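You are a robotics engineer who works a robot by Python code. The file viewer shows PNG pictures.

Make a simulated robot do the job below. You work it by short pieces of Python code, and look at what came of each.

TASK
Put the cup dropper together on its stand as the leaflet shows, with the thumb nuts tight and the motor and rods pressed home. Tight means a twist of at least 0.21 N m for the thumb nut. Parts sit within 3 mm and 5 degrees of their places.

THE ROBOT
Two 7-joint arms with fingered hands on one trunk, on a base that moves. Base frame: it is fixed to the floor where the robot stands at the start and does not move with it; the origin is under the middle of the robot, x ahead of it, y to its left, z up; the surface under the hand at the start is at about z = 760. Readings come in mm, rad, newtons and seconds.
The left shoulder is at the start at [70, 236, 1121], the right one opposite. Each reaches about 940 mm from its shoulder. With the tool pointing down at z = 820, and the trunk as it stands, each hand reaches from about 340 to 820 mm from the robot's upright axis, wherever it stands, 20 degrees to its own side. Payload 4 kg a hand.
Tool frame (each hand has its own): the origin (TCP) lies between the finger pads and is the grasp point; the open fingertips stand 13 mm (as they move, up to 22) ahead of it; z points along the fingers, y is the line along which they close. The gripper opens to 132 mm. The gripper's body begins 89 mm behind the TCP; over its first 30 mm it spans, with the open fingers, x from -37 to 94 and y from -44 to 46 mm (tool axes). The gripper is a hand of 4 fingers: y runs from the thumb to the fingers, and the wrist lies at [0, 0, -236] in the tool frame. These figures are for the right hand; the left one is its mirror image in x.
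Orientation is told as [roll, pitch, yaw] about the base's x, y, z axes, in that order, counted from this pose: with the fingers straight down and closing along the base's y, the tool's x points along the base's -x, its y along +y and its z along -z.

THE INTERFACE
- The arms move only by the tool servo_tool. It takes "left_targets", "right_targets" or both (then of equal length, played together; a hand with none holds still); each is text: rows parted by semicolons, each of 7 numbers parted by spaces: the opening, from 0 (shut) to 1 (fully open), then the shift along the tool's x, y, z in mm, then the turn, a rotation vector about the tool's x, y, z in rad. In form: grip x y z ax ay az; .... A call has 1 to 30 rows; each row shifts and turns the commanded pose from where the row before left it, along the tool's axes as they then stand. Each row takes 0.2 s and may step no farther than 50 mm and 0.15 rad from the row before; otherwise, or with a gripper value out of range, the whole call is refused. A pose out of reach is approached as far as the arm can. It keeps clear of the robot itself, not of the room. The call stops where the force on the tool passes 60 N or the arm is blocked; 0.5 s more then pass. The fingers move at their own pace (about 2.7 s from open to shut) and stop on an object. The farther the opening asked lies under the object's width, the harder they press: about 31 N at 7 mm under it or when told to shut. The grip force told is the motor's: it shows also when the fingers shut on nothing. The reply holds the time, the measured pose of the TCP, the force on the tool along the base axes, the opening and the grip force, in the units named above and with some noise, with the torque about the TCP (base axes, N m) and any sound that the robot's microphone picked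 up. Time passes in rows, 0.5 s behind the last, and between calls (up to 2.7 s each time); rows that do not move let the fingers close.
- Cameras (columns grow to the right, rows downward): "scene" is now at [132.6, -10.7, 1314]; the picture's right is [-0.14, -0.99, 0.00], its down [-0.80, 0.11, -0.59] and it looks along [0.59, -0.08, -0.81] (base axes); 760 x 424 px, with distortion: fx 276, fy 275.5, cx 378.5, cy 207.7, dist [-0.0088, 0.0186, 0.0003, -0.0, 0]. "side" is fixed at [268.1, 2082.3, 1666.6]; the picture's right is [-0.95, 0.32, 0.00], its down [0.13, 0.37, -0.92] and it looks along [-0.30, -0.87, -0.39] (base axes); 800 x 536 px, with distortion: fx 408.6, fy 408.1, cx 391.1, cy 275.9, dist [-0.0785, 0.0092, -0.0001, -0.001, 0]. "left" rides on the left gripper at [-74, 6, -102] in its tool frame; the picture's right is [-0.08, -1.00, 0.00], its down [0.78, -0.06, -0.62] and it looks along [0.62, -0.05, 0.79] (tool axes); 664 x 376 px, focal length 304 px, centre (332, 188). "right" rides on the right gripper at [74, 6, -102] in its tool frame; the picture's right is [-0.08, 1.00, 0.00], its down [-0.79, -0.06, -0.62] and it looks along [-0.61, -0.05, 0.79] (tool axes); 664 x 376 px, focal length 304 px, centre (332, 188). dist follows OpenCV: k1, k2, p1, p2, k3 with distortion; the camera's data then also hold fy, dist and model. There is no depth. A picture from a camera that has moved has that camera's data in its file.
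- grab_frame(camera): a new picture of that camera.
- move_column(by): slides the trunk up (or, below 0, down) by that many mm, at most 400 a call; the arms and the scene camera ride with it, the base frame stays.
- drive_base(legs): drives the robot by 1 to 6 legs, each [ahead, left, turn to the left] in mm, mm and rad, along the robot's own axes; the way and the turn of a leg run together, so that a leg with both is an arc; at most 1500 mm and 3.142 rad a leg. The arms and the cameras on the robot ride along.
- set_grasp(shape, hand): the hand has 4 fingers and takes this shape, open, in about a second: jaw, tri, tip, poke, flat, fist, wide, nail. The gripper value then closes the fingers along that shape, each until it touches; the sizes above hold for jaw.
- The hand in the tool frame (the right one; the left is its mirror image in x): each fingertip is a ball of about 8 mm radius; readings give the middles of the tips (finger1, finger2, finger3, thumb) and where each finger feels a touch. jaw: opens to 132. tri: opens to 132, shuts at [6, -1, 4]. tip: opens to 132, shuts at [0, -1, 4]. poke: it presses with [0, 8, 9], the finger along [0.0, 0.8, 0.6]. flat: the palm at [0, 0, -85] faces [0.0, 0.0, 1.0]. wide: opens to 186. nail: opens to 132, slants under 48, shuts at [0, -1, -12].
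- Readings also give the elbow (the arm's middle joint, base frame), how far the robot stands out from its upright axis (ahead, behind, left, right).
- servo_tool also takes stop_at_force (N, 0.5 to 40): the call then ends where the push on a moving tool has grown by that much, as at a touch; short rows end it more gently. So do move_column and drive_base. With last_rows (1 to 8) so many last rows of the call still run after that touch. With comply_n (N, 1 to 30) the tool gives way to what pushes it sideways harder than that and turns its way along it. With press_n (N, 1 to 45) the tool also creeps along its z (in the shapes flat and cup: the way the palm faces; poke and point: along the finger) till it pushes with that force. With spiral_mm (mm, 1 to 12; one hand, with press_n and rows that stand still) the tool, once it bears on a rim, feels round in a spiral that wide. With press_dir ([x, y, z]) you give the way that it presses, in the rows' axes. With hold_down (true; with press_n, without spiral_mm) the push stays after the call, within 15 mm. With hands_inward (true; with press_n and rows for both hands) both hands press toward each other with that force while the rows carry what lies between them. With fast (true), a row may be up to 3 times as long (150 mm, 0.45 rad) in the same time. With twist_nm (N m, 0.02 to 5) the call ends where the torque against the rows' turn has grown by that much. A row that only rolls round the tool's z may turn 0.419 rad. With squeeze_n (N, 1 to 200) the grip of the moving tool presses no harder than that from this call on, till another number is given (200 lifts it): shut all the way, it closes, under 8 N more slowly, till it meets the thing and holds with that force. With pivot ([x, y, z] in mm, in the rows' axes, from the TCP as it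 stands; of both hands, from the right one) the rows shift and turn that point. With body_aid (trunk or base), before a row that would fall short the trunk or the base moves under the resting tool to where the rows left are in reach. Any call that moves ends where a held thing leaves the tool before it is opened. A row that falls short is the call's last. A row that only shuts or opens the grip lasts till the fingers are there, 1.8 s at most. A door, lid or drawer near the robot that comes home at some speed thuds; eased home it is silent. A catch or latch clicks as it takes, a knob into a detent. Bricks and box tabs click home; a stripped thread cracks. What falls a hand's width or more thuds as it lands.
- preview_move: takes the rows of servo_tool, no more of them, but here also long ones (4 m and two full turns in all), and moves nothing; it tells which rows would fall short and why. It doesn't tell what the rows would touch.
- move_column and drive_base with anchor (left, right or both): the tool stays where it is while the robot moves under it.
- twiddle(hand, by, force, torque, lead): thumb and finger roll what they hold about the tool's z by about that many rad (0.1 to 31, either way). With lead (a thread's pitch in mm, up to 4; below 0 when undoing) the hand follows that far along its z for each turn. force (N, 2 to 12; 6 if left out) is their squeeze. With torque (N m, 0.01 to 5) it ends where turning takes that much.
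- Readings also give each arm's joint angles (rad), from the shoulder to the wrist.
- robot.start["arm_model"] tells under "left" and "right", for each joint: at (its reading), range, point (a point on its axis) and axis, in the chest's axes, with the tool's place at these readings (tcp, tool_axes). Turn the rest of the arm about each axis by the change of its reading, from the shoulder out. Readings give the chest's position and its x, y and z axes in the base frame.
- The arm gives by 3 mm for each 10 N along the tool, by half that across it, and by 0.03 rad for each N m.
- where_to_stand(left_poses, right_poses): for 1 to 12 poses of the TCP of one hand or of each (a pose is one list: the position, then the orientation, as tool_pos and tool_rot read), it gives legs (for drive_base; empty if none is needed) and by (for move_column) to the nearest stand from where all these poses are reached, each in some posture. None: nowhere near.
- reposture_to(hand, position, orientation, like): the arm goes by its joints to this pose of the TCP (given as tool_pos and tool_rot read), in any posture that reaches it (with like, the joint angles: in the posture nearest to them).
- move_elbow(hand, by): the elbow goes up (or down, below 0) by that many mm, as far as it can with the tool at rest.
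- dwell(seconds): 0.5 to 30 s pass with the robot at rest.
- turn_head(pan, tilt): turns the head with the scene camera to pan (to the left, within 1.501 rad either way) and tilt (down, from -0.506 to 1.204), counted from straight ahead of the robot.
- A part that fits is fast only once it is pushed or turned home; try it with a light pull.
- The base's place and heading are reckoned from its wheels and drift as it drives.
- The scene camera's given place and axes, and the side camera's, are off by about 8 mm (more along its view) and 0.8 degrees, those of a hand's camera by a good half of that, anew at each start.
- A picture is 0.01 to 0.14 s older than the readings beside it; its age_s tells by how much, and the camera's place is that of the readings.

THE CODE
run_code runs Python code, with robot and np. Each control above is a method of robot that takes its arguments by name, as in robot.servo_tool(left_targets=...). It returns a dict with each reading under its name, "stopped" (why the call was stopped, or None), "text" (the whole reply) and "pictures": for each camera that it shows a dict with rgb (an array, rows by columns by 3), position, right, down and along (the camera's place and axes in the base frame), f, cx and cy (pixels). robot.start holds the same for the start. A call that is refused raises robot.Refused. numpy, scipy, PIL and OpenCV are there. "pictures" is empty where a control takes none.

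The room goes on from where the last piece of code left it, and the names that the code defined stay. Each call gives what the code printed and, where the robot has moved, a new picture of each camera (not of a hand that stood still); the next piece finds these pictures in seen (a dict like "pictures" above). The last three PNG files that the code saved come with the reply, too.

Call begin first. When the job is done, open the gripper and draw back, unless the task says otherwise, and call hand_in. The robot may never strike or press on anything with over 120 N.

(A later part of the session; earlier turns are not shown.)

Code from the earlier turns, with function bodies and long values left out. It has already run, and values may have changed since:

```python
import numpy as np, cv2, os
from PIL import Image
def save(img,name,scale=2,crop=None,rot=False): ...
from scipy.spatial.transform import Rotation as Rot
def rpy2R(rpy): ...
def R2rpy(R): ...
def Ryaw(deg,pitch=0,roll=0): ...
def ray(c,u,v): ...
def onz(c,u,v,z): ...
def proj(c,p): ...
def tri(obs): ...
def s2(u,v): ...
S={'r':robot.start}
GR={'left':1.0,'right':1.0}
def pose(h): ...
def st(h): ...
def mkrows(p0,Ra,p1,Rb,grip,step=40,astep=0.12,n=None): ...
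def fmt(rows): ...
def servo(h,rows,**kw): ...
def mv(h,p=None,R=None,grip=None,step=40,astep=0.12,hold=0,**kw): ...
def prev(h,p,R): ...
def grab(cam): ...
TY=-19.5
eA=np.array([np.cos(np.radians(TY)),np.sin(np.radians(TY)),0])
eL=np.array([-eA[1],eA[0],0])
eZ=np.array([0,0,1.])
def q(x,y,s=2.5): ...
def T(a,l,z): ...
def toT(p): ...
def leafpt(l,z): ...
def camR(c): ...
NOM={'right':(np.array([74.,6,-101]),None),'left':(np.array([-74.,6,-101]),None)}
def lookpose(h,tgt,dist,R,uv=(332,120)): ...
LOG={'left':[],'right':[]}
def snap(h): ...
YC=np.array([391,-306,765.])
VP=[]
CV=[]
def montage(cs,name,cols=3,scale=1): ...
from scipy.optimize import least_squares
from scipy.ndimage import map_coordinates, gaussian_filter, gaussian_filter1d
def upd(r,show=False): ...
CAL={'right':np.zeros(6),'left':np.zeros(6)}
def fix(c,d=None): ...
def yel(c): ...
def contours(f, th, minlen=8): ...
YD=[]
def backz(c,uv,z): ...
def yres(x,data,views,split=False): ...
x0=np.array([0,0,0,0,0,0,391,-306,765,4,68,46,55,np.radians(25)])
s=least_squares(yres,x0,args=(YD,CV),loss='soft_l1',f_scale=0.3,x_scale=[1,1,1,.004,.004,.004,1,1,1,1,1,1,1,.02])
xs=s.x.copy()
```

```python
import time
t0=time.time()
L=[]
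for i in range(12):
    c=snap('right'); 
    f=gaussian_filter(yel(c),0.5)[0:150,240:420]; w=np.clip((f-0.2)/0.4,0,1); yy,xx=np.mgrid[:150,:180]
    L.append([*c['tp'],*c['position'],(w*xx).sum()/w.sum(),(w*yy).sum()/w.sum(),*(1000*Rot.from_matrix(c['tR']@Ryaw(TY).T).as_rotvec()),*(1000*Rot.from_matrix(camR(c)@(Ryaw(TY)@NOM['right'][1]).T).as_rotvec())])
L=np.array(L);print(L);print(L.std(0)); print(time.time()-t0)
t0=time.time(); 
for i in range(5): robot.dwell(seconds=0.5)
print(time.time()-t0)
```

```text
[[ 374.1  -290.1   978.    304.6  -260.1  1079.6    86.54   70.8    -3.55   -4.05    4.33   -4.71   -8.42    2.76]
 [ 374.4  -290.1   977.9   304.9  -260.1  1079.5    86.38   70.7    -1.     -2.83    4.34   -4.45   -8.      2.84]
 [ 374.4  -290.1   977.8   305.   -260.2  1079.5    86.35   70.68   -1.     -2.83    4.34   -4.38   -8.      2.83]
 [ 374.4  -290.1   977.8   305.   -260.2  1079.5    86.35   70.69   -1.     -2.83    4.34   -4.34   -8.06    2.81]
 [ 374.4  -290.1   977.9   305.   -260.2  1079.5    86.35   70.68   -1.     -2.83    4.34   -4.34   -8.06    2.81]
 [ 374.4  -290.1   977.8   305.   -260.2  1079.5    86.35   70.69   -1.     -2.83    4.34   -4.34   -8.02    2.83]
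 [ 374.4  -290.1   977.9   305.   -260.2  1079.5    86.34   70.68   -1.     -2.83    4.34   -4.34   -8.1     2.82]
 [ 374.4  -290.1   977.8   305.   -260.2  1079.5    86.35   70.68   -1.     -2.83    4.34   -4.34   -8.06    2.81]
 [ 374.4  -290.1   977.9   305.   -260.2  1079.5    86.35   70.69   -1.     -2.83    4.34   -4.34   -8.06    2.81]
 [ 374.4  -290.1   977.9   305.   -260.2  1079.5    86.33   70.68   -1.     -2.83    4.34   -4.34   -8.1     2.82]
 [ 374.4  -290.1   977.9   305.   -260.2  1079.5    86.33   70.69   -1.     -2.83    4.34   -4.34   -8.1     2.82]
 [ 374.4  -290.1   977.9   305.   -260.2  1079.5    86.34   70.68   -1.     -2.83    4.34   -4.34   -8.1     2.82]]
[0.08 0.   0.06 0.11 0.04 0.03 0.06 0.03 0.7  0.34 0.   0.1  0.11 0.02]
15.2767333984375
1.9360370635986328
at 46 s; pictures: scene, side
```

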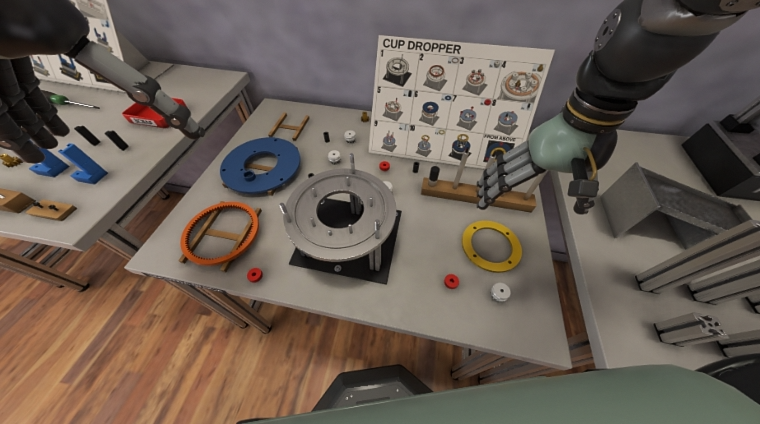

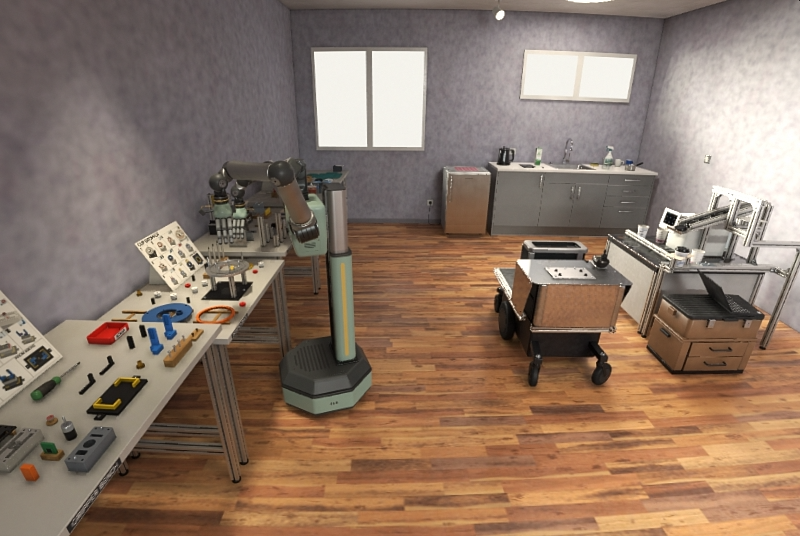

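```python
YC=np.array([407.7,-309.9,765.])
rng=np.random.default_rng(1)
def handpts(p,R,shape='jaw'):
    loc=np.array([[23,82,13],[-23,82,13],[0,-85,13],[94,0,-102],[94,30,-120],[94,-30,-120],[-40,46,-89],[-40,-46,-89],[0,0,-236]],float)
    return p+loc@R.T
views=[(TY,5,0,210,(332,130)),(TY+30,25,0,200,(332,150)),(TY+75,10,5,215,(332,130)),(TY+70,0,0,380,(250,60)),(TY+30,-15,0,330,(332,200)),(TY,-10,0,260,(332,200)),(TY,30,0,400,(400,70)),(TY-30,30,10,360,(200,80)),(TY-45,-10,0,300,(332,220)),(TY-60,20,0,200,(332,150)),(TY-100,0,0,230,(332,150)),(TY-135,10,0,240,(332,130)),(TY-170,10,0,300,(332,110)),(TY-170,25,0,230,(332,170)),(TY-130,-10,10,340,(332,250)),(TY-90,20,-10,380,(420,70))]
VP=[]
for y,p_,ro,d,uv in views:
    R=Ryaw(y,p_,ro); p=lookpose('right',YC,d,R,uv); H=np.array([toT(k) for k in handpts(p,R)])
    low=H[H[:,2]<930]
    print(toT(p), 'minz',H[:,2].min().round(), 'max eA low',low[:,0].max().round() if len(low) else None); VP.append((p,R))
```

```text
[ 474.05 -154.84  852.53] minz 838.0 max eA low 496.0
[ 490.92 -152.22  841.06] minz 820.0 max eA low 578.0
[ 492.12 -164.99  857.95] minz 838.0 max eA low 572.0
[ 396.02 -137.98 1020.23] minz 1007.0 max eA low None
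[ 333.3  -233.49  875.48] minz 857.0 max eA low 379.0
[ 379.14 -149.31  845.19] minz 828.0 max eA low 404.0
[ 586.46 -235.06 1024.49] minz 1002.0 max eA low None
[ 624.08 -121.46  979.43] minz 956.0 max eA low None
[387.74 -42.13 855.41] minz 839.0 max eA low 463.0
[ 488.25 -153.44  841.18] minz 821.0 max eA low 568.0
[ 498.1  -113.96  861.68] minz 849.0 max eA low 583.0
[ 499.79 -147.14  882.06] minz 865.0 max eA low 575.0
[ 502.33 -156.47  944.36] minz 928.0 max eA low 496.0
[ 501.37 -157.55  868.89] minz 847.0 max eA low 542.0
[611.6    3.12 852.26] minz 825.0 max eA low 690.0
[ 435.87 -209.91 1025.71] minz 992.0 max eA low None
at 46 s; pictures: none, as the robot has not moved
```

```python
for k,(p,R) in enumerate(VP):
    if k in (8,14): continue
    t=prev('right',p,R)['text'].split('\n')[0]
    if 'every row' not in t: print(k,'skip',t[:150]); continue
    r=mv('right',p,R,hold=2)
    if r.get('stopped'): break
    CV.append(snap('right'))
p,R=pose('right'); mv('right',T(450,-150,990),Ryaw(TY-80)); mv('right',T(450,-150,990),Ryaw(TY))
montage(CV[9:],'a.png',4,0.75)
```

```text
4 skip right hand would fall short: row 1, 2 (row 1: joint 4 at its end (1 is at the shoulder); short by 76.0 mm and 0.314 rad; the last pose is in reach wit
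5 skip right hand would fall short: row 1, 2, 3 (row 1: joint 4, 5 at its end (1 is at the shoulder); short by 36.0 mm and 0.262 rad; the last pose is in rea
6 skip right hand would fall short: row 2, 3 (row 2: joint 3, 5 at its end (1 is at the shoulder); short by 45.0 mm and 0.279 rad; another posture of the arm
10 skip right hand would fall short: row 2 (row 2: joint 5, 7 at its end (1 is at the shoulder); short by 11.0 mm and 0.175 rad; another posture of the arm re
11 skip right hand would fall short: row 2, 3 (row 2: joint 7 at its end (1 is at the shoulder); short by 6.0 mm and 0.175 rad; another posture of the arm rea
12 skip right hand would fall short: row 2, 3, 4 (row 2: joint 7 at its end (1 is at the shoulder); short by 13.0 mm and 0.244 rad; another posture of the arm
13 skip right hand would fall short: row 2, 3, 4 (row 2: joint 7 at its end (1 is at the shoulder); short by 3.0 mm and 0.175 rad; the last pose is in reach w
15 skip right hand would fall short: row 2 (row 2: joint 3, 5 at its end (1 is at the shoulder); short by 73.0 mm and 0.175 rad; another posture of the arm re
at 66 s; pictures: scene, right, side, a.png
```

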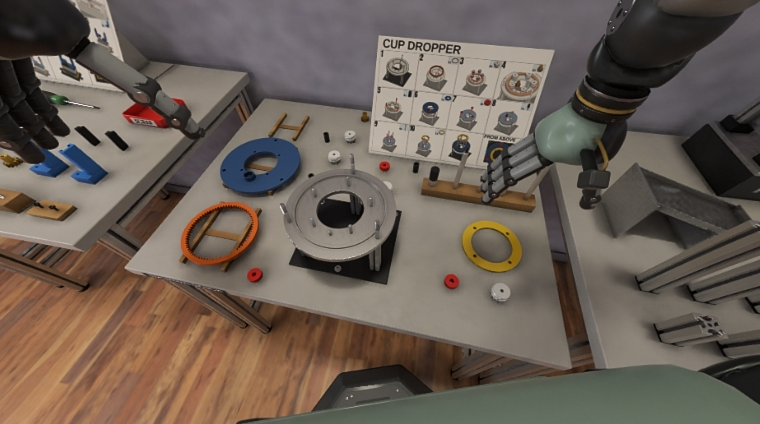

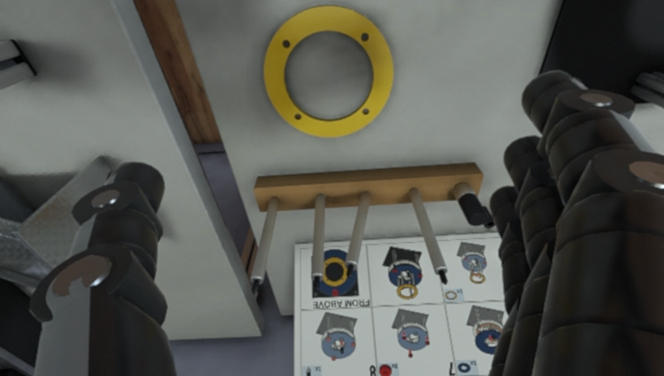

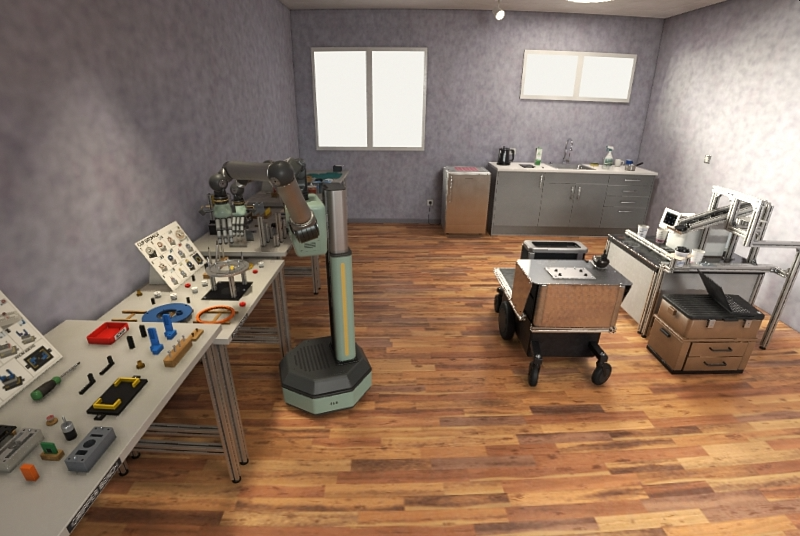

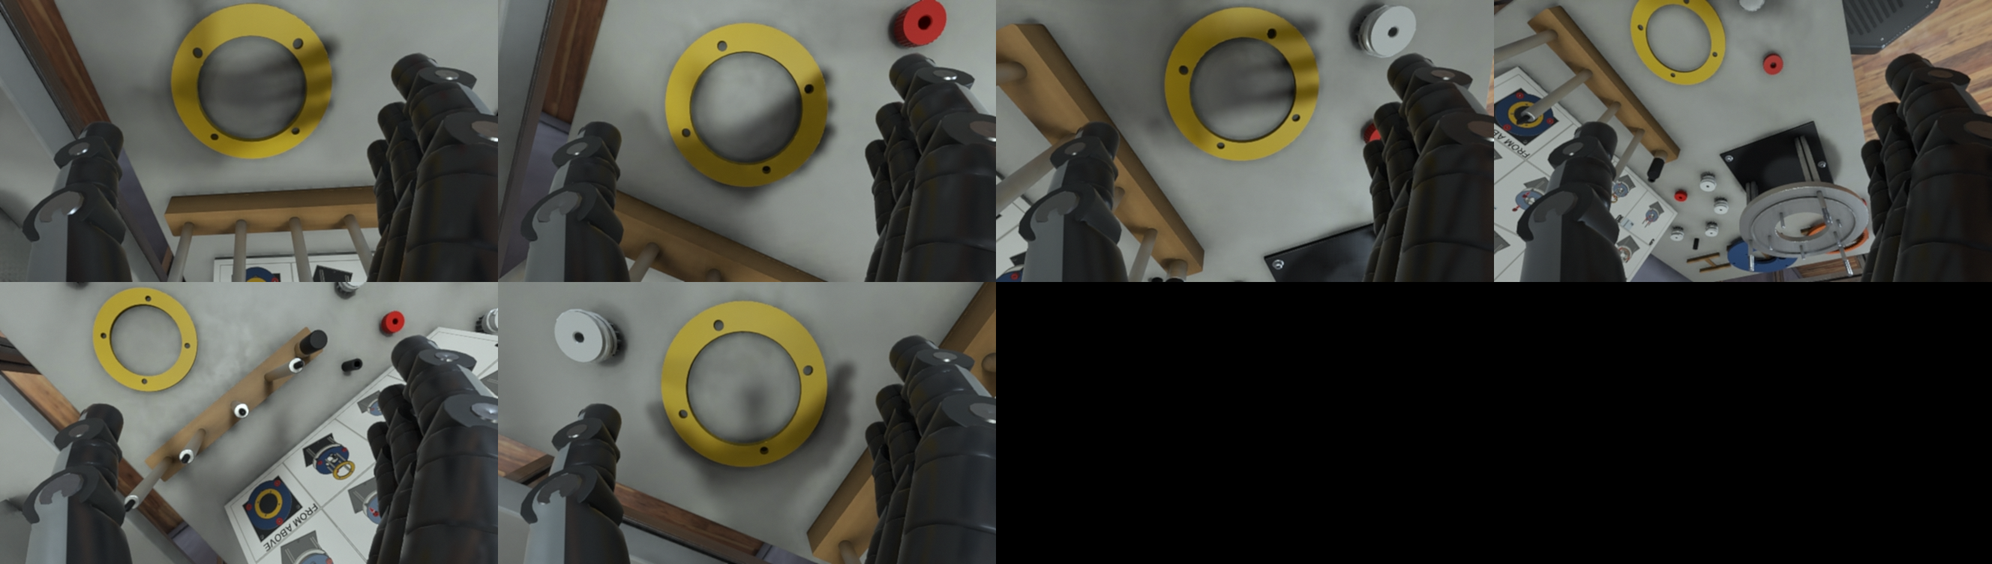

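```python
def ydata(c,ctr):
    f=gaussian_filter(yel(c),0.5)
    cs,hh=contours(f,0.42)
    best=None
    for i,k in enumerate(cs):
        if hh[i][3]<0 and len(k)>600:
            dd=np.linalg.norm(k.mean(0)-ctr)
            if best is None or dd<best[0]: best=(dd,i)
    i=best[1]; kids=sorted([cs[j] for j in range(len(cs)) if hh[j][3]==i],key=lambda k:-len(k))
    o=cs[i][::8]; o=o[o[:,1]>2]
    return (o,kids[0][::8],[k.mean(0) for k in kids[1:5] if len(k)>15])
YD=[ydata(c,proj(c,YC)) for c in CV]
# given mount = mean relation between camera data and readings
def givenmount(h):
    L=LOG[h]; keep=[L[0]]
    for l in L[1:]:
        if np.linalg.norm(l[0]-keep[-1][0])>2: keep.append(l)
    t=np.array([tR.T@(cp-tp) for tp,tR,cp,cR in keep]); Rm=Rot.from_matrix(np.array([tR.T@cR for tp,tR,cp,cR in keep]))
    print(h,len(keep),t.mean(0),t.std(0),(Rm*Rm.mean().inv()).as_rotvec().std(0)*1000)
    return t.mean(0),Rm.mean().as_matrix()
GM={'right':givenmount('right')}
def toolpose(c):
    t,M=GM[c['h']]; R2=camR(c)@M.T
    R=Rot.from_matrix(np.array([c['tR'],R2])).mean().as_matrix()
    p=(c['tp']+(np.array(c['position'])-R2@t))/2
    return p,R
def mk(c,d,n=None,f=None):
    p,R=toolpose(c); t,M=GM[c['h']]
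    if n is not None: p=p+n[:3]; R=Rot.from_rotvec(n[3:6]).as_matrix()@R
    o=dict(c); o['position']=p+R@(t+M@d[:3]); o['right'],o['down'],o['along']=(R@M@Rot.from_rotvec(d[3:6]).as_matrix()).T
    if f is not None: o['f']=f
    o['p'],o['R']=p,R
    return o
def yres1(c,dat,g):
    cx,cy,zt,th,Ro,Ri,Rh,ph=g; o,i,hs=dat; C=np.array([cx,cy])
    rr=lambda uv,z:np.linalg.norm(backz(c,uv,z)[:,:2]-C,axis=1)
    a=np.minimum(rr(o,zt),rr(o,zt-th))-Ro; b=np.maximum(rr(i,zt),rr(i,zt-th))-Ri
    hp=backz(c,np.array(hs),zt-th/2)[:,:2]-C; an=np.arctan2(hp[:,1],hp[:,0])
    e1=np.linalg.norm(hp,axis=1)-Rh; e2=((an-ph+np.pi/4)%(np.pi/2)-np.pi/4)*Rh
    return np.concatenate([a,b,3*e1,3*e2])
def calres(x,views,data,fitf):
    out=[]
    for k,(c,dat) in enumerate(zip(views,data)):
        n=x[15+6*k:21+6*k]; e=yres1(mk(c,x[:6],n,304.3+x[14]),dat,x[6:14])/0.9
        out+=[e,n[:3]/0.35,n[3:]/0.001]
    out.append([x[14]/(10 if fitf else 0.001)])
    return np.concatenate(out)
for fitf in (False,True):
    x0=np.concatenate([xs,[0],np.zeros(6*len(CV))])
    s=least_squares(calres,x0,args=(CV,YD,fitf),x_scale='jac')
    sd=np.sqrt(np.diag(np.linalg.inv(s.jac.T@s.jac)))
    print(s.x[:3],np.degrees(s.x[3:6]),s.x[6:13],np.degrees(s.x[13]),s.x[14]); print(' sd',sd[:3],np.degrees(sd[3:6]),sd[6:13],sd[14])
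    print(s.x[15:].reshape(-1,6)[:,:3].std(0),s.cost)
    if not fitf: xA=s.x.copy()
    else: xB=s.x.copy()
```

```text
right 16 [  74.47    5.93 -101.12] [0.56 0.8  0.77] [1.15 1.   0.75]
[ 1.37 -1.13 13.57] [-0.2  -0.07  0.06] [ 408.12 -309.85  766.8     5.22   65.56   45.86   53.06] 25.92460418670643 1.850937787917222e-06
 sd [0.34 0.39 0.54] [0.08 0.08 0.11] [0.13 0.13 0.58 0.15 0.11 0.08 0.09] 0.000999999221939107
[0.38 0.27 0.36] 533.4159409018382
[ 1.44 -1.03 12.82] [-0.18 -0.09  0.07] [ 408.1  -309.84  766.91    5.16   65.49   45.8    53.  ] 25.91070398222683 1.185672260097647
 sd [0.34 0.4  0.74] [0.08 0.08 0.11] [0.13 0.13 0.59 0.15 0.11 0.09 0.1 ] 0.8045110831547931
[0.39 0.28 0.34] 532.3205328301603
at 66 s; pictures: none, as the robot has not moved
```

```python
CAL['right']=xA[:6].copy()
def cam(c): return mk(c,CAL[c['h']])
def circ(ctr,r,n=72,R=None,a0=0,a1=2*np.pi):
    a=np.linspace(a0,a1,n); p=np.stack([r*np.cos(a),r*np.sin(a),0*a],1)
    return np.array(ctr)+(p if R is None else p@R.T)
def draw(c,name,curves=(),pts=(),scale=3,crop=None,ret=False,gain=1.0):
    img=np.clip(np.array(c['rgb']).astype(float)*gain,0,255).astype(np.uint8); x0=y0=0
    if crop is not None:
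        x0,y0,x1,y1=[int(k) for k in crop]; x0=max(x0,0);y0=max(y0,0); img=img[y0:y1,x0:x1]
    im=np.ascontiguousarray(cv2.resize(img,None,fx=scale,fy=scale,interpolation=cv2.INTER_CUBIC))
    cols=[(0,255,0),(255,0,255),(0,255,255),(255,255,0),(255,60,60),(80,120,255)]
    tr=lambda uv:(np.atleast_2d(uv)-[x0,y0]+0.5)*scale-0.5
    for k,cu in enumerate(curves):
        col=cols[k%6]
        if isinstance(cu,tuple): cu,ci=cu; col=cols[ci]
        uv=tr(proj(c,cu)); cv2.polylines(im,[np.clip(uv*16,-1e6,1e6).astype(np.int32)],False,col,1,cv2.LINE_AA,4)
    for k,p in enumerate(pts):
        u,v=tr(proj(c,p) if len(p)==3 else p)[0]; cv2.drawMarker(im,(int(round(u)),int(round(v))),cols[k%6],cv2.MARKER_CROSS,9,1)
    if ret: return im
    Image.fromarray(im).save(name)
def ball(c,p,r):
    d=p-c['position'];d/=np.linalg.norm(d);a=np.cross(d,[0.3,0.5,0.1]);a/=np.linalg.norm(a)
    return circ(p,r,40,np.stack([a,np.cross(d,a),d],1))
c=snap('right'); k=cam(c); k0=mk(c,np.zeros(6))
tips=np.array([[23,74,5],[0,74,5],[-23,74,5],[0,-76,4.]])
cur=[(ball(k,k['p']+k['R']@t,8),0) for t in tips]
draw(k,'a.png',cur,scale=2.5,gain=1.8)
print(proj(k,k['p']+tips@k['R'].T),proj(k0,k['p']+tips@k['R'].T))
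```

```text
[[550.74  99.61]
 [527.98 159.51]
 [510.33 205.96]
 [134.64 186.28]] [[527.33 108.56]
 [509.69 161.03]
 [495.6  202.91]
 [157.53 184.63]]
at 66 s; pictures: scene, side, a.png
```

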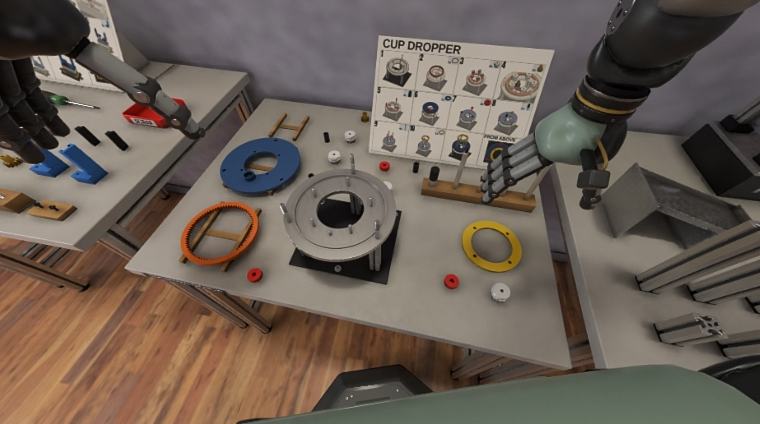

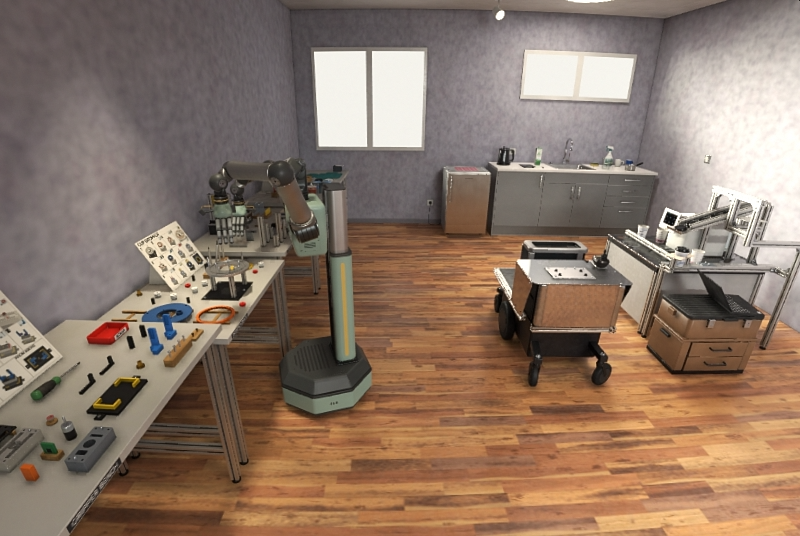

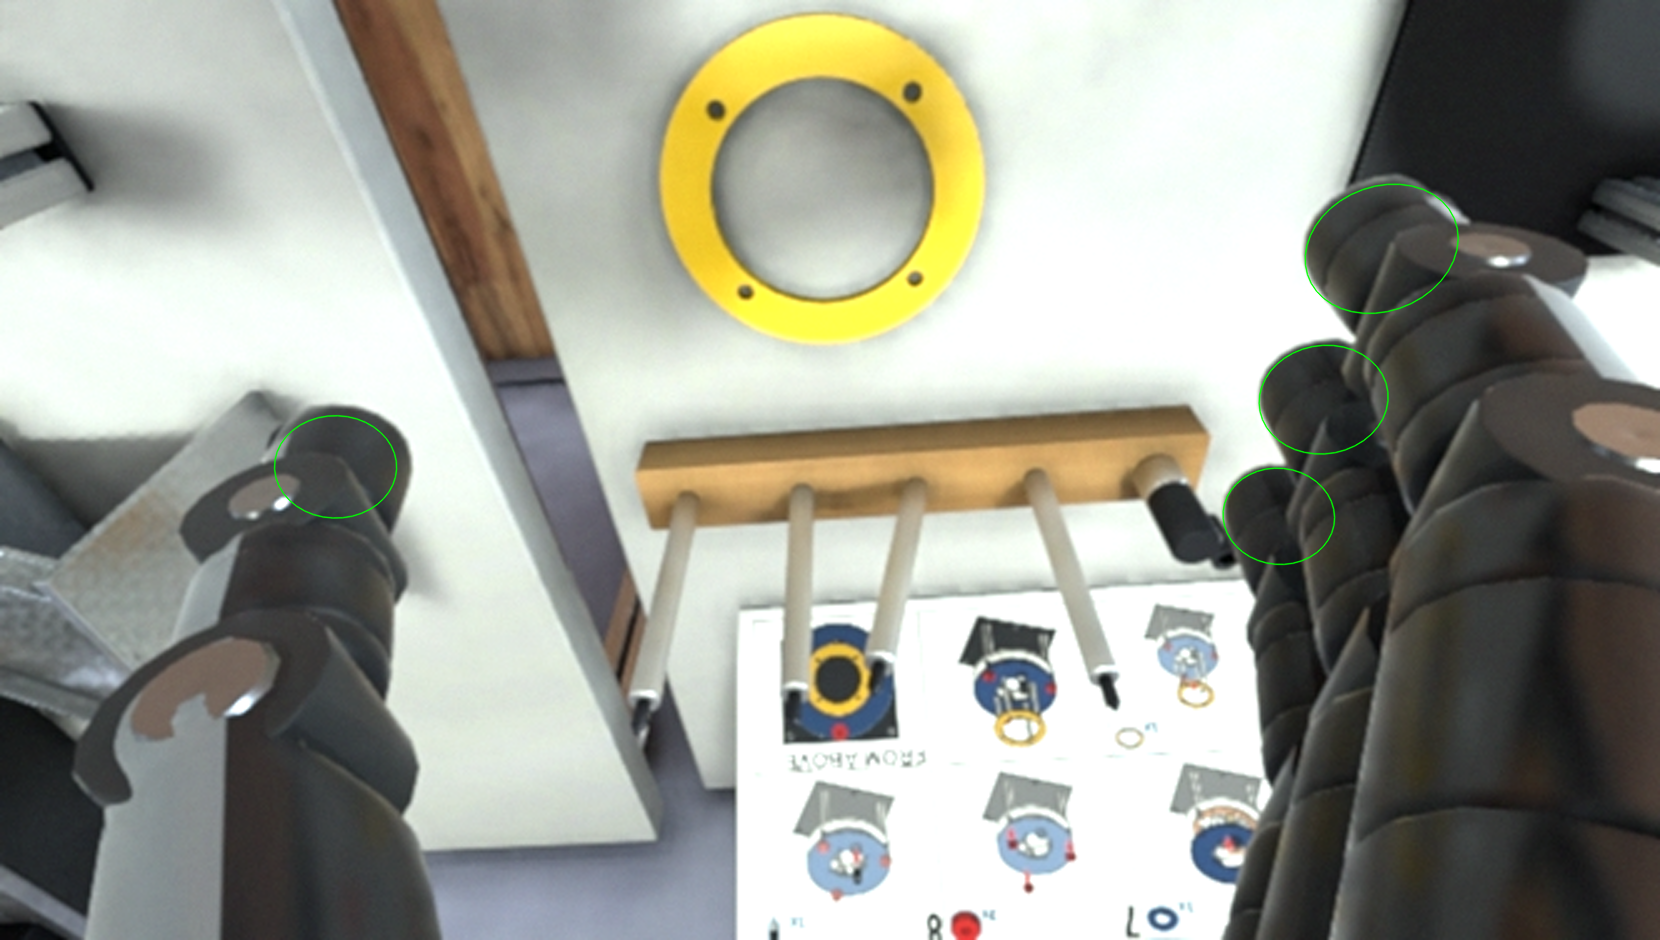

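```python
OBS={'stand':(np.array([475,12.]),120,945)}
for i,l in enumerate([-68,-127,-185,-243]): OBS['rod%d'%i]=(T(628,l,0)[:2],15 if i!=1 else 45,925)
OBS['motor']=(T(628,-9,0)[:2],15,845)
def handmodel(h,grip=None,shape=None):
    r=S['r']; tips=np.array(r[h+'_fingertips'],float); sx=1 if h=='right' else -1
    pts=[]
    for k,t in enumerate(tips):
        sg=-1 if k==3 else 1
        base=np.array([t[0],sg*33,-88]); mid=(base+t)/2; mid[1]=sg*max(abs(mid[1])+8,36)
        for a in np.linspace(0,1,4): pts.append([*(t*(1-a)+mid*a),9+3*a])
        for a in np.linspace(0.33,1,3): pts.append([*(mid*(1-a)+base*a),13])
    pts+=[[0,0,-125,50],[sx*76,6,-108,24],[sx*55,0,-125,24],[0,0,-180,50],[0,0,-236,58]]
    return np.array(pts)
def clearance(h,p,R,skip=(),extra=None):
    M=handmodel(h)
    if extra is not None: M=np.vstack([M,extra])
    W=p+M[:,:3]@R.T; rad=M[:,3]; out={}
    out['table']=(W[:,2]-rad-762).min()
    for n,(c,r,zt) in OBS.items():
        dr=np.maximum(np.linalg.norm(W[:,:2]-c,axis=1)-r,0); dz=np.maximum(W[:,2]-zt,0)
        out[n]=(np.hypot(dr,dz)-rad).min()
    a=W@eA;l=W@eL; s_=np.clip((a-LEAF[0])*0.487+(W[:,2]-762)*0.873,0,335); 
    out['leaf']=(np.sqrt((a-LEAF[0]-0.487*s_)**2+(W[:,2]-762-0.873*s_)**2+(l-np.clip(l,LEAF[1],LEAF[2]))**2)-rad).min()
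    out['wall']=(LEAF[3]-a-rad).min()
    return {k:v for k,v in out.items() if k not in skip}
LEAF=[722,-232,195,960]
def pathclear(h,p1,R1,skip=(),extra=None,p0=None,Ra=None):
    if p0 is None: p0,Ra=pose(h)
    rv=Rot.from_matrix(Ra.T@R1).as_rotvec(); n=int(max(np.linalg.norm(p1-p0)/10,np.linalg.norm(rv)/0.08))+2; best=(1e9,None)
    for a in np.linspace(0,1,n):
        o=clearance(h,p0+(p1-p0)*a,Ra@Rot.from_rotvec(rv*a).as_matrix(),skip,extra); k=min(o,key=o.get)
        if o[k]<best[0]: best=(round(float(o[k]),1),k)
    return best
class Abort(Exception): pass
def go(h,p=None,R=None,grip=None,margin=8,skip=(),extra=None,hold=0,**kw):
    p0,Ra=pose(h); p=p0 if p is None else np.array(p,float); R=Ra if R is None else R
    cl=pathclear(h,p,R,skip,extra)
    if cl[0]<margin: raise Abort('clearance %s'%(cl,))
    rows=mkrows(p0,Ra,p,R,GR[h],40,0.12)
    if len(rows)>30: rows=mkrows(p0,Ra,p,R,GR[h],n=30)
    t=robot.preview_move(**{h+'_targets':fmt(rows)})['text'].split('\n')[0]
    if 'every row' not in t: raise Abort(t)
    r=mv(h,p,R,grip,hold=hold,**kw)
    if r.get('stopped'): raise Abort(r['stopped'])
    return r
SC=np.array([475,12,885.])
go('right',T(470,-20,1030),Ryaw(TY))
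SV=[]
for y,p_,ro,d,uv in [(TY,15,0,255,(332,130)),(TY,33,0,240,(332,170)),(TY+50,15,0,250,(332,140)),(TY-50,15,0,250,(332,140)),(TY-90,15,0,250,(332,140))]:
    R=Ryaw(y,p_,ro); p=lookpose('right',SC,d,R,uv)
    try:
        go('right',p,R,hold=2); SV.append(snap('right'))
    except Abort as e: print(y,p_,e)
montage(SV,'a.png',2,1.5)
```

```text
-109.5 15 right hand would fall short: row 4, 5, 6 (row 4: joint 5, 7 at its end (1 is at the shoulder); short by 1.0 mm and 0.122 rad; another posture of the arm reaches the last pose; with body_aid the robot looks for a place from which the rows are in reach)
at 79 s; pictures: scene, right, side, a.png
```

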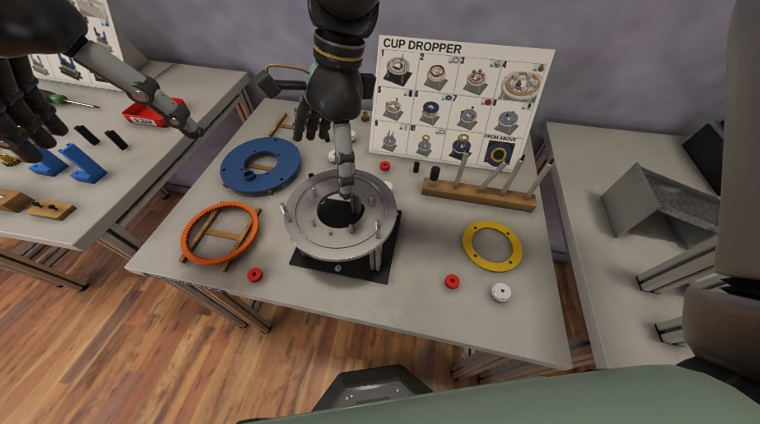

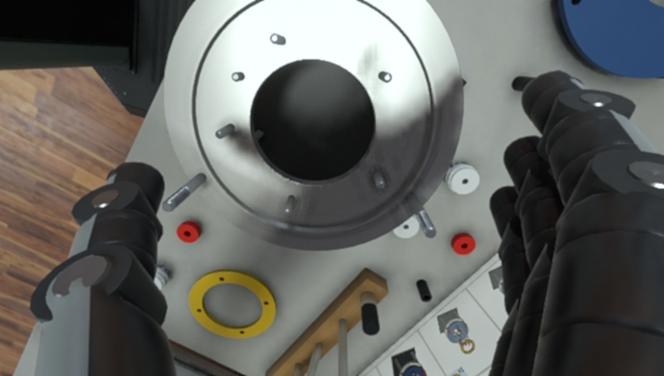

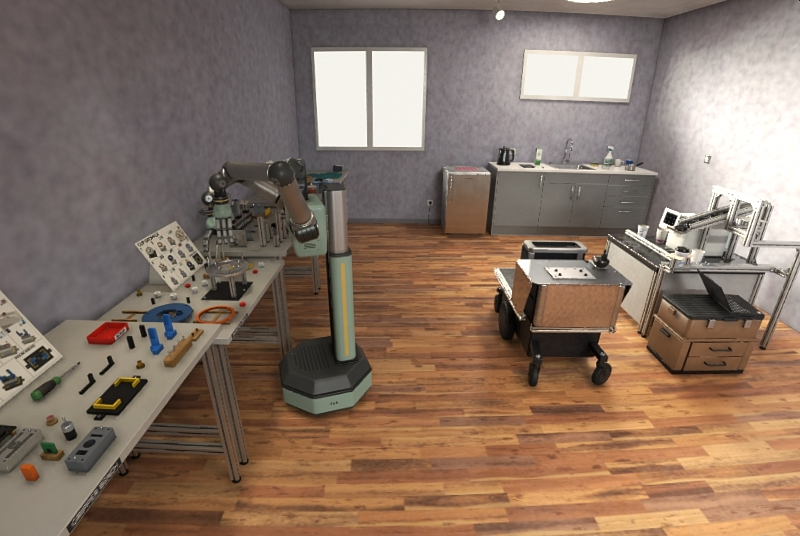

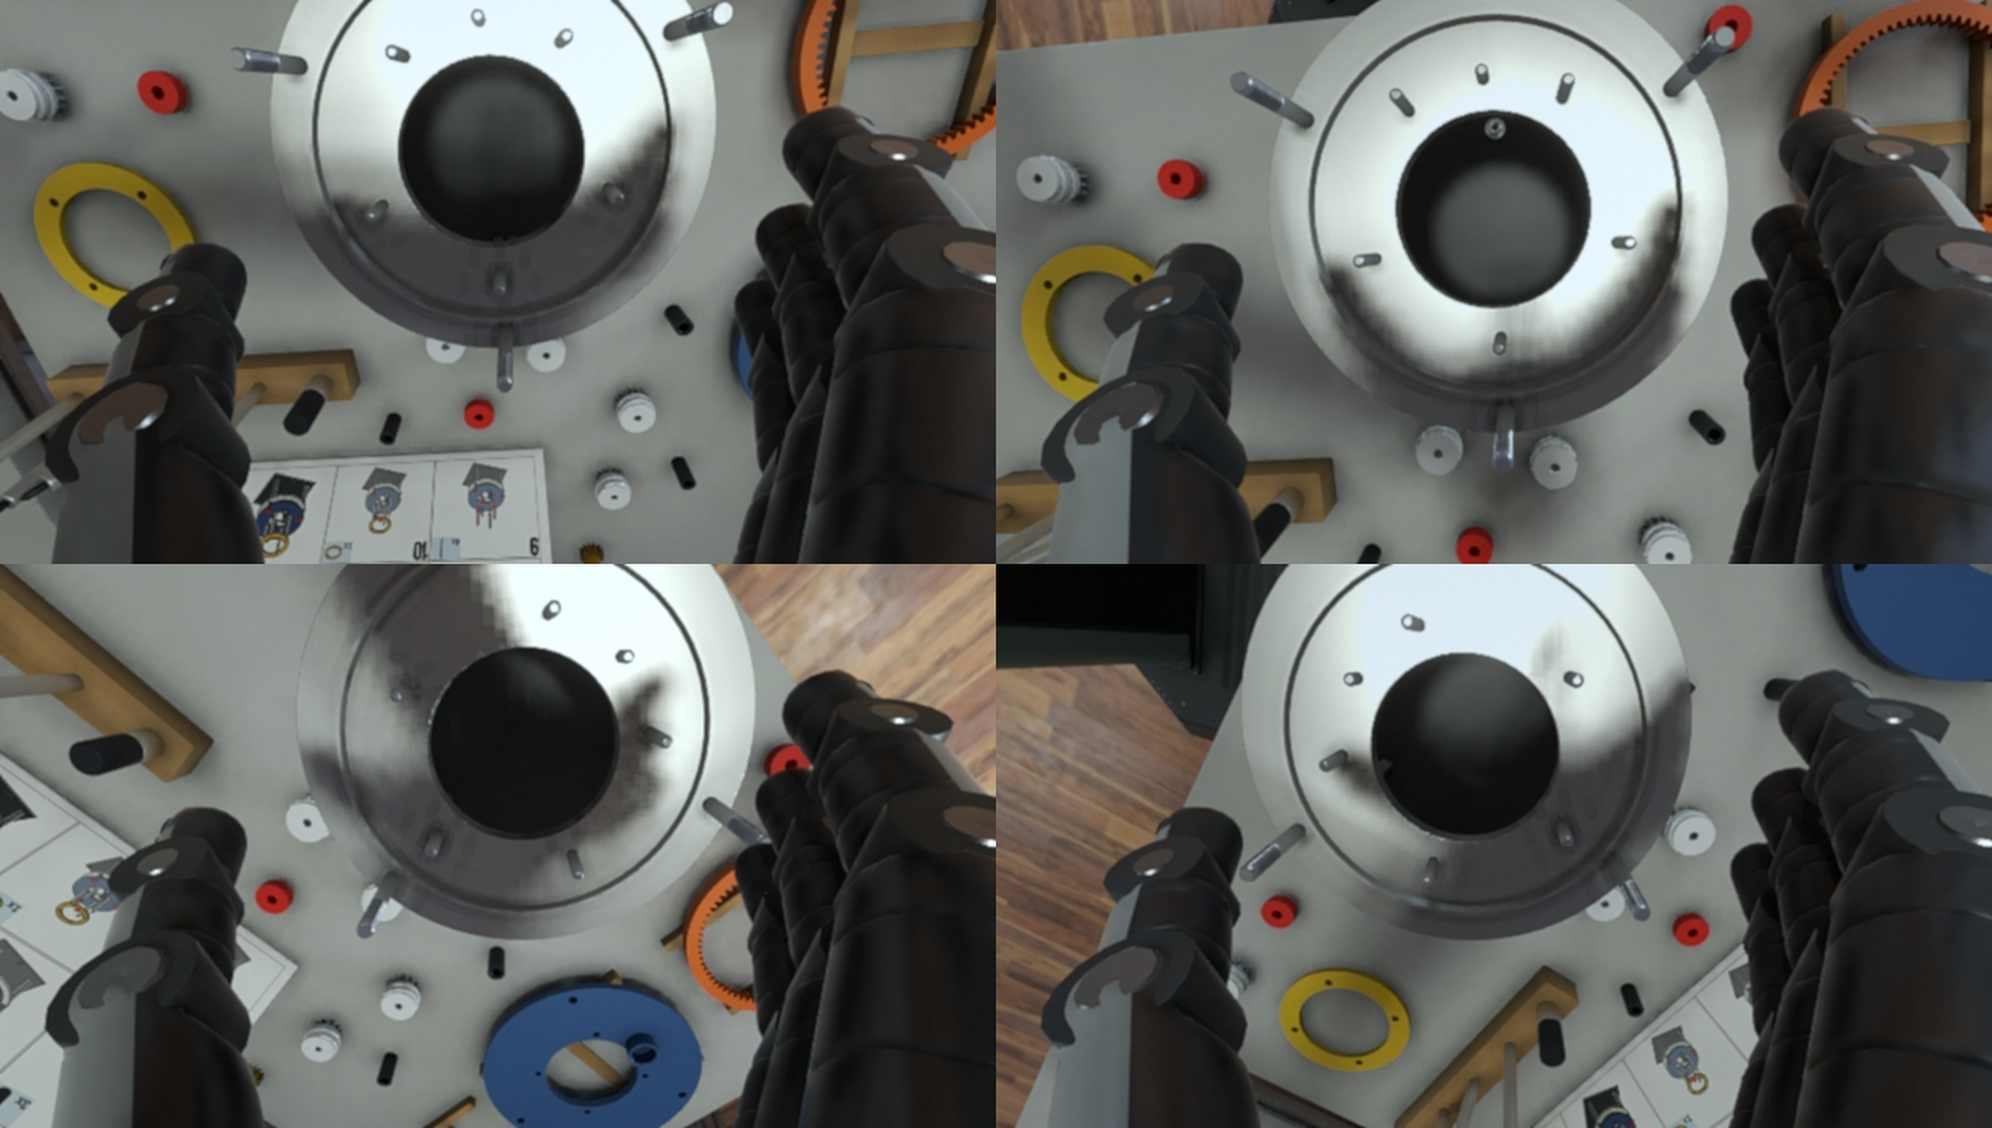

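```python
K=[cam(c) for c in SV]
def m(i,x,y): return (K[i],(x-996*(i%2)+.5)/1.5-.5,(y-564*(i//2)+.5)/1.5-.5)
F={'pinion top':[m(0,478,16),m(1,1482,70),m(2,627,656),m(3,1351,679)],
'A top':[m(0,392,51),m(1,1396,95),m(2,554,607),m(3,1327,764)],
'B top':[m(0,567,36),m(1,1568,79),m(2,666,741),m(3,1408,621)],
'D top':[m(1,1631,242),m(3,1577,680),m(2,578,874)],
'postL top':[m(0,240,58),m(1,1240,81),m(3,1249,874)],
'postL base':[m(0,300,66),m(1,1307,121),m(3,1299,830)],
'postR base':[m(0,670,33),m(1,1671,90),m(2,710,803)],
'postF top':[m(0,505,386),m(1,1503,463),m(2,366,931),m(3,1642,912)],
'nut3':[m(0,479,417),m(1,1474,551),m(2,272,899),m(3,1693,933)],
'nut2':[m(0,158,92),m(1,1176,179),m(3,1277,914)],
'gearR':[m(1,1438,453),m(2,308,824),m(3,1605,904)],
'gearL':[m(0,546,356),m(1,1555,467),m(3,1694,833)],
'gear2':[m(0,637,418),m(1,1669,555),m(2,398,1002)],
'gear3':[m(0,614,497),m(2,320,1045)],
'sp3':[m(0,685,327),m(1,1715,436),m(2,496,973)],
'sp1':[m(0,688,483),m(2,384,1080)],
'sp2':[m(0,388,439),m(3,1636,1010)],
'motor':[m(0,297,423),m(2,88,756),m(3,1552,1056)],
}
FP={}
for n,o in F.items():
    p,e=tri(o); FP[n]=p; print(n,p,toT(p),np.round(e,1))
```

```text
pinion top [401.48  38.75 901.22] [365.52 170.54 901.22] [0.3 0.1 0.4 0.5]
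A top [400.08   0.99 912.71] [376.8  134.48 912.71] [0.  0.4 0.4 0.6]
B top [424.06  68.63 915.19] [376.83 206.25 915.19] [0.6 0.1 0.5 0.2]
D top [495.65  67.17 914.81] [444.8  228.76 914.81] [0.4 0.3 0.2]
postL top [384.96 -44.77 944.72] [377.83  86.3  944.72] [0.7 0.5 0.7]
postL base [385.12 -45.42 892.07] [378.19  85.74 892.07] [0.3 0.2 0.3]
postR base [440.79 115.53 889.84] [376.94 256.04 889.84] [0.7 0.4 1. ]
postF top [551.72 -13.69 943.39] [524.64 171.26 943.39] [0.5 0.7 0.7 0.3]
nut3 [ 690.08 -103.15  770.43] [684.93 133.12 770.43] [0.4 0.6 1.4 0.9]
nut2 [ 333.6  -193.    773.13] [378.89 -70.57 773.13] [0.5 0.2 0.5]
gearR [598.36 -90.69 787.75] [594.31 114.24 787.75] [0.6 0.8 0.5]
gearL [647.66 -16.74 774.82] [616.1  200.42 774.82] [1.3 0.4 1.2]
gear2 [751.75  37.04 766.59] [696.27 285.86 766.59] [2.  0.3 2.1]
gear3 [827.18 -14.1  778.88] [784.44 262.83 778.88] [2.7 2.7]
sp3 [667.72 102.92 776.67] [595.06 319.9  776.67] [0.1 1.  0.9]
sp1 [836.52  59.23 782.  ] [768.77 335.07 782.  ] [0.7 0.7]
sp2 [ 669.02 -187.67  786.14] [693.29  46.42 786.14] [0. 0.]
motor [ 592.29 -216.35  833.41] [630.54  -6.23 833.41] [0.5 1.3 1.1]
at 79 s; pictures: none, as the robot has not moved
```

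```python
def gray(c): return c['rgb'].astype(float).mean(2)
def lgray(c): return 60*np.log(gray(c)+8)
def findedges(c,f,pts,tan,search,pol,minmag=2.0):
    uv=np.atleast_2d(proj(c,pts)); t=np.atleast_2d(proj(c,pts+0.05*tan))-uv; t/=np.linalg.norm(t,axis=1)[:,None]+1e-12
    n=np.stack([-t[:,1],t[:,0]],1)
    return uv,n
def profile_edges(f,uv,n,search,pol,minmag):
    s=np.arange(-search-2,search+2.01,0.25); t=np.stack([n[:,1],-n[:,0]],1)
    prof=0
    for o in (-1,0,1):
        q=uv[:,None,:]+n[:,None,:]*s[None,:,None]+o*t[:,None,:]
        prof=prof+map_coordinates(f,[q[...,1],q[...,0]],order=1,mode='nearest')/3
    if pol in ('dark','light'):
        g=gaussian_filter1d(prof,4,axis=1,order=2)*16*(1 if pol=='dark' else -1)
    else:
        g=gaussian_filter1d(prof,2.5,axis=1,order=1)*4
        g=np.abs(g) if pol==0 else g*pol
    g=g*np.exp(-0.5*(s/(1.5*search))**2)
    g[:,:8]=-1;g[:,-8:]=-1
    i=g.argmax(1); r=np.arange(len(i)); a,b,cc=g[r,i-1],g[r,i],g[r,np.minimum(i+1,len(s)-1)]
    off=s[i]+0.25*np.clip(0.5*(a-cc)/np.minimum(a-2*b+cc,-1e-9),-1,1)
    ok=(b>minmag)&(i>8)&(i<len(s)-9)&(uv[:,0]>3)&(uv[:,0]<f.shape[1]-4)&(uv[:,1]>3)&(uv[:,1]<f.shape[0]-4)
    return uv+n*off[:,None],ok
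def edgefit(cams,model,x0,searches=(8,4,2.5,2),prior=None,mask=None,minmag=2.0,verbose=True):
    # model(x,c) -> list of (pts, outward dirs, channel fn, polarity)  polarity +1: value rises outward
    x=np.array(x0,float); cache={}
    for search in searches:
        obs=[]
        for ci,c in enumerate(cams):
            oo=[]
            for item in model(x,c):
                pts,out,ch,pol=item[:4]; sel=item[4] if len(item)>4 else np.ones(len(pts),bool)
                if (ci,ch) not in cache: cache[ci,ch]=ch(c)
                uv=proj(c,pts); t=np.gradient(uv,axis=0); t/=np.linalg.norm(t,axis=1)[:,None]+1e-12
                n=np.stack([-t[:,1],t[:,0]],1); n*=np.sign(((proj(c,pts+0.1*out)-uv)*n).sum(1)+1e-12)[:,None]
                e,ok=profile_edges(cache[ci,ch],uv,n,search,pol,minmag); ok&=sel
                if mask is not None:
                    mm=mask(c); ok&=mm[np.clip(uv[:,1].astype(int),0,mm.shape[0]-1),np.clip(uv[:,0].astype(int),0,mm.shape[1]-1)]
                oo.append((e,n,ok))
            obs.append(oo)
        def res(x,split=False):
            r=[]
            for c,oo in zip(cams,obs):
                r.append(np.concatenate([((proj(c,it[0])-e)*n).sum(1)[ok] for it,(e,n,ok) in zip(model(x,c),oo)]))
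            if split: return r
            if prior is not None: r.append(np.atleast_1d(prior(x)))
            return np.concatenate(r)
        def loss(z):
            return np.array([np.log1p(z),1/(1+z),-1/(1+z)**2])
        s=least_squares(res,x,loss='soft_l1' if search>3 else 'cauchy',f_scale=0.6,x_scale='jac'); x=s.x
    if verbose: print('  n/med',[(len(r),round(float(np.median(np.abs(r))),2) if len(r) else None) for r in res(x,True)])
    EF['obs']=obs
    return x
EF={}
def ring(ctr,r,ch,pol,n=90,R=None,sel=None):
    p=circ(ctr,r,n,R,0,2*np.pi*(1-1/n)); o=(p-np.array(ctr))/r
    return (p,o,ch,pol) if sel is None else (p,o,ch,pol,sel(p,o))
def facing(c): return lambda p,o:((c['position']-p)*o).sum(1)>0
def away(c): return lambda p,o:((c['position']-p)*o).sum(1)<0
def openmask(c):
    m=np.ones((376,664),np.uint8)
    polys=[[(20,376),(20,270),(65,180),(115,153),(172,160),(182,376)],[(480,376),(482,185),(498,130),(515,65),(570,62),(664,95),(664,376)]]
    for pl in polys:
        pl=np.array(pl)
        if c['h']=='left': pl=np.stack([664-pl[:,0],pl[:,1]+12],1)
        cv2.fillPoly(m,[pl.astype(np.int32)],0)
    return m>0
c0=T(426.7,171,0)
def standm(x,c):
    C=np.array([x[0],x[1],0])
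    return [ring(C+x[2]*eZ,x[3],gray,1,sel=facing(c)),ring(C+x[4]*eZ,x[5],gray,'dark'),ring(C+x[6]*eZ,x[7],gray,0,sel=away(c))]
xS=edgefit(K,standm,[c0[0],c0[1],888,46,890,88,891,110],mask=openmask,searches=(6,4,2.5,2)); print(xS,toT(np.array([xS[0],xS[1],0])))
def standcurves(C,ang,zf=888):
    cur=[]
    for k in range(5):
        a=ang+k*2*np.pi/5; p=C+RP*np.array([np.cos(a),np.sin(a),0]); cur+=[(circ(p+ZP*eZ,2.5),0),(circ(p+zf*eZ,3),1)]
    a=ang+np.pi; p=C+RP*np.array([np.cos(a),np.sin(a),0]); cur+=[(circ(p+901*eZ,2.5),0),(circ(p+zf*eZ,3),1)]
    for k in range(3):
        a=ang+k*2*np.pi/3; p=C+RQ*np.array([np.cos(a),np.sin(a),0]); cur+=[(circ(p+944*eZ,3),0),(circ(p+891*eZ,4),1)]
    return cur
RP,RQ,ZP=61.3,98,914.5
C=np.array([xS[0],xS[1],0])
for i,n in ((1,'a.png'),(3,'b.png')):
    draw(K[i],n,standcurves(C,np.radians(TY))+[(it[0],2) for it in standm(xS,K[i])],scale=4,crop=(140,0,510,330))
```

```text
n/med [(111, 0.19), (143, 0.19), (123, 0.29), (129, 0.14)]
[458.83  18.57 887.93  46.12 893.76  86.32 890.93 109.26] [426.31 170.66   0.  ]
at 79 s; pictures: a.png, b.png
```

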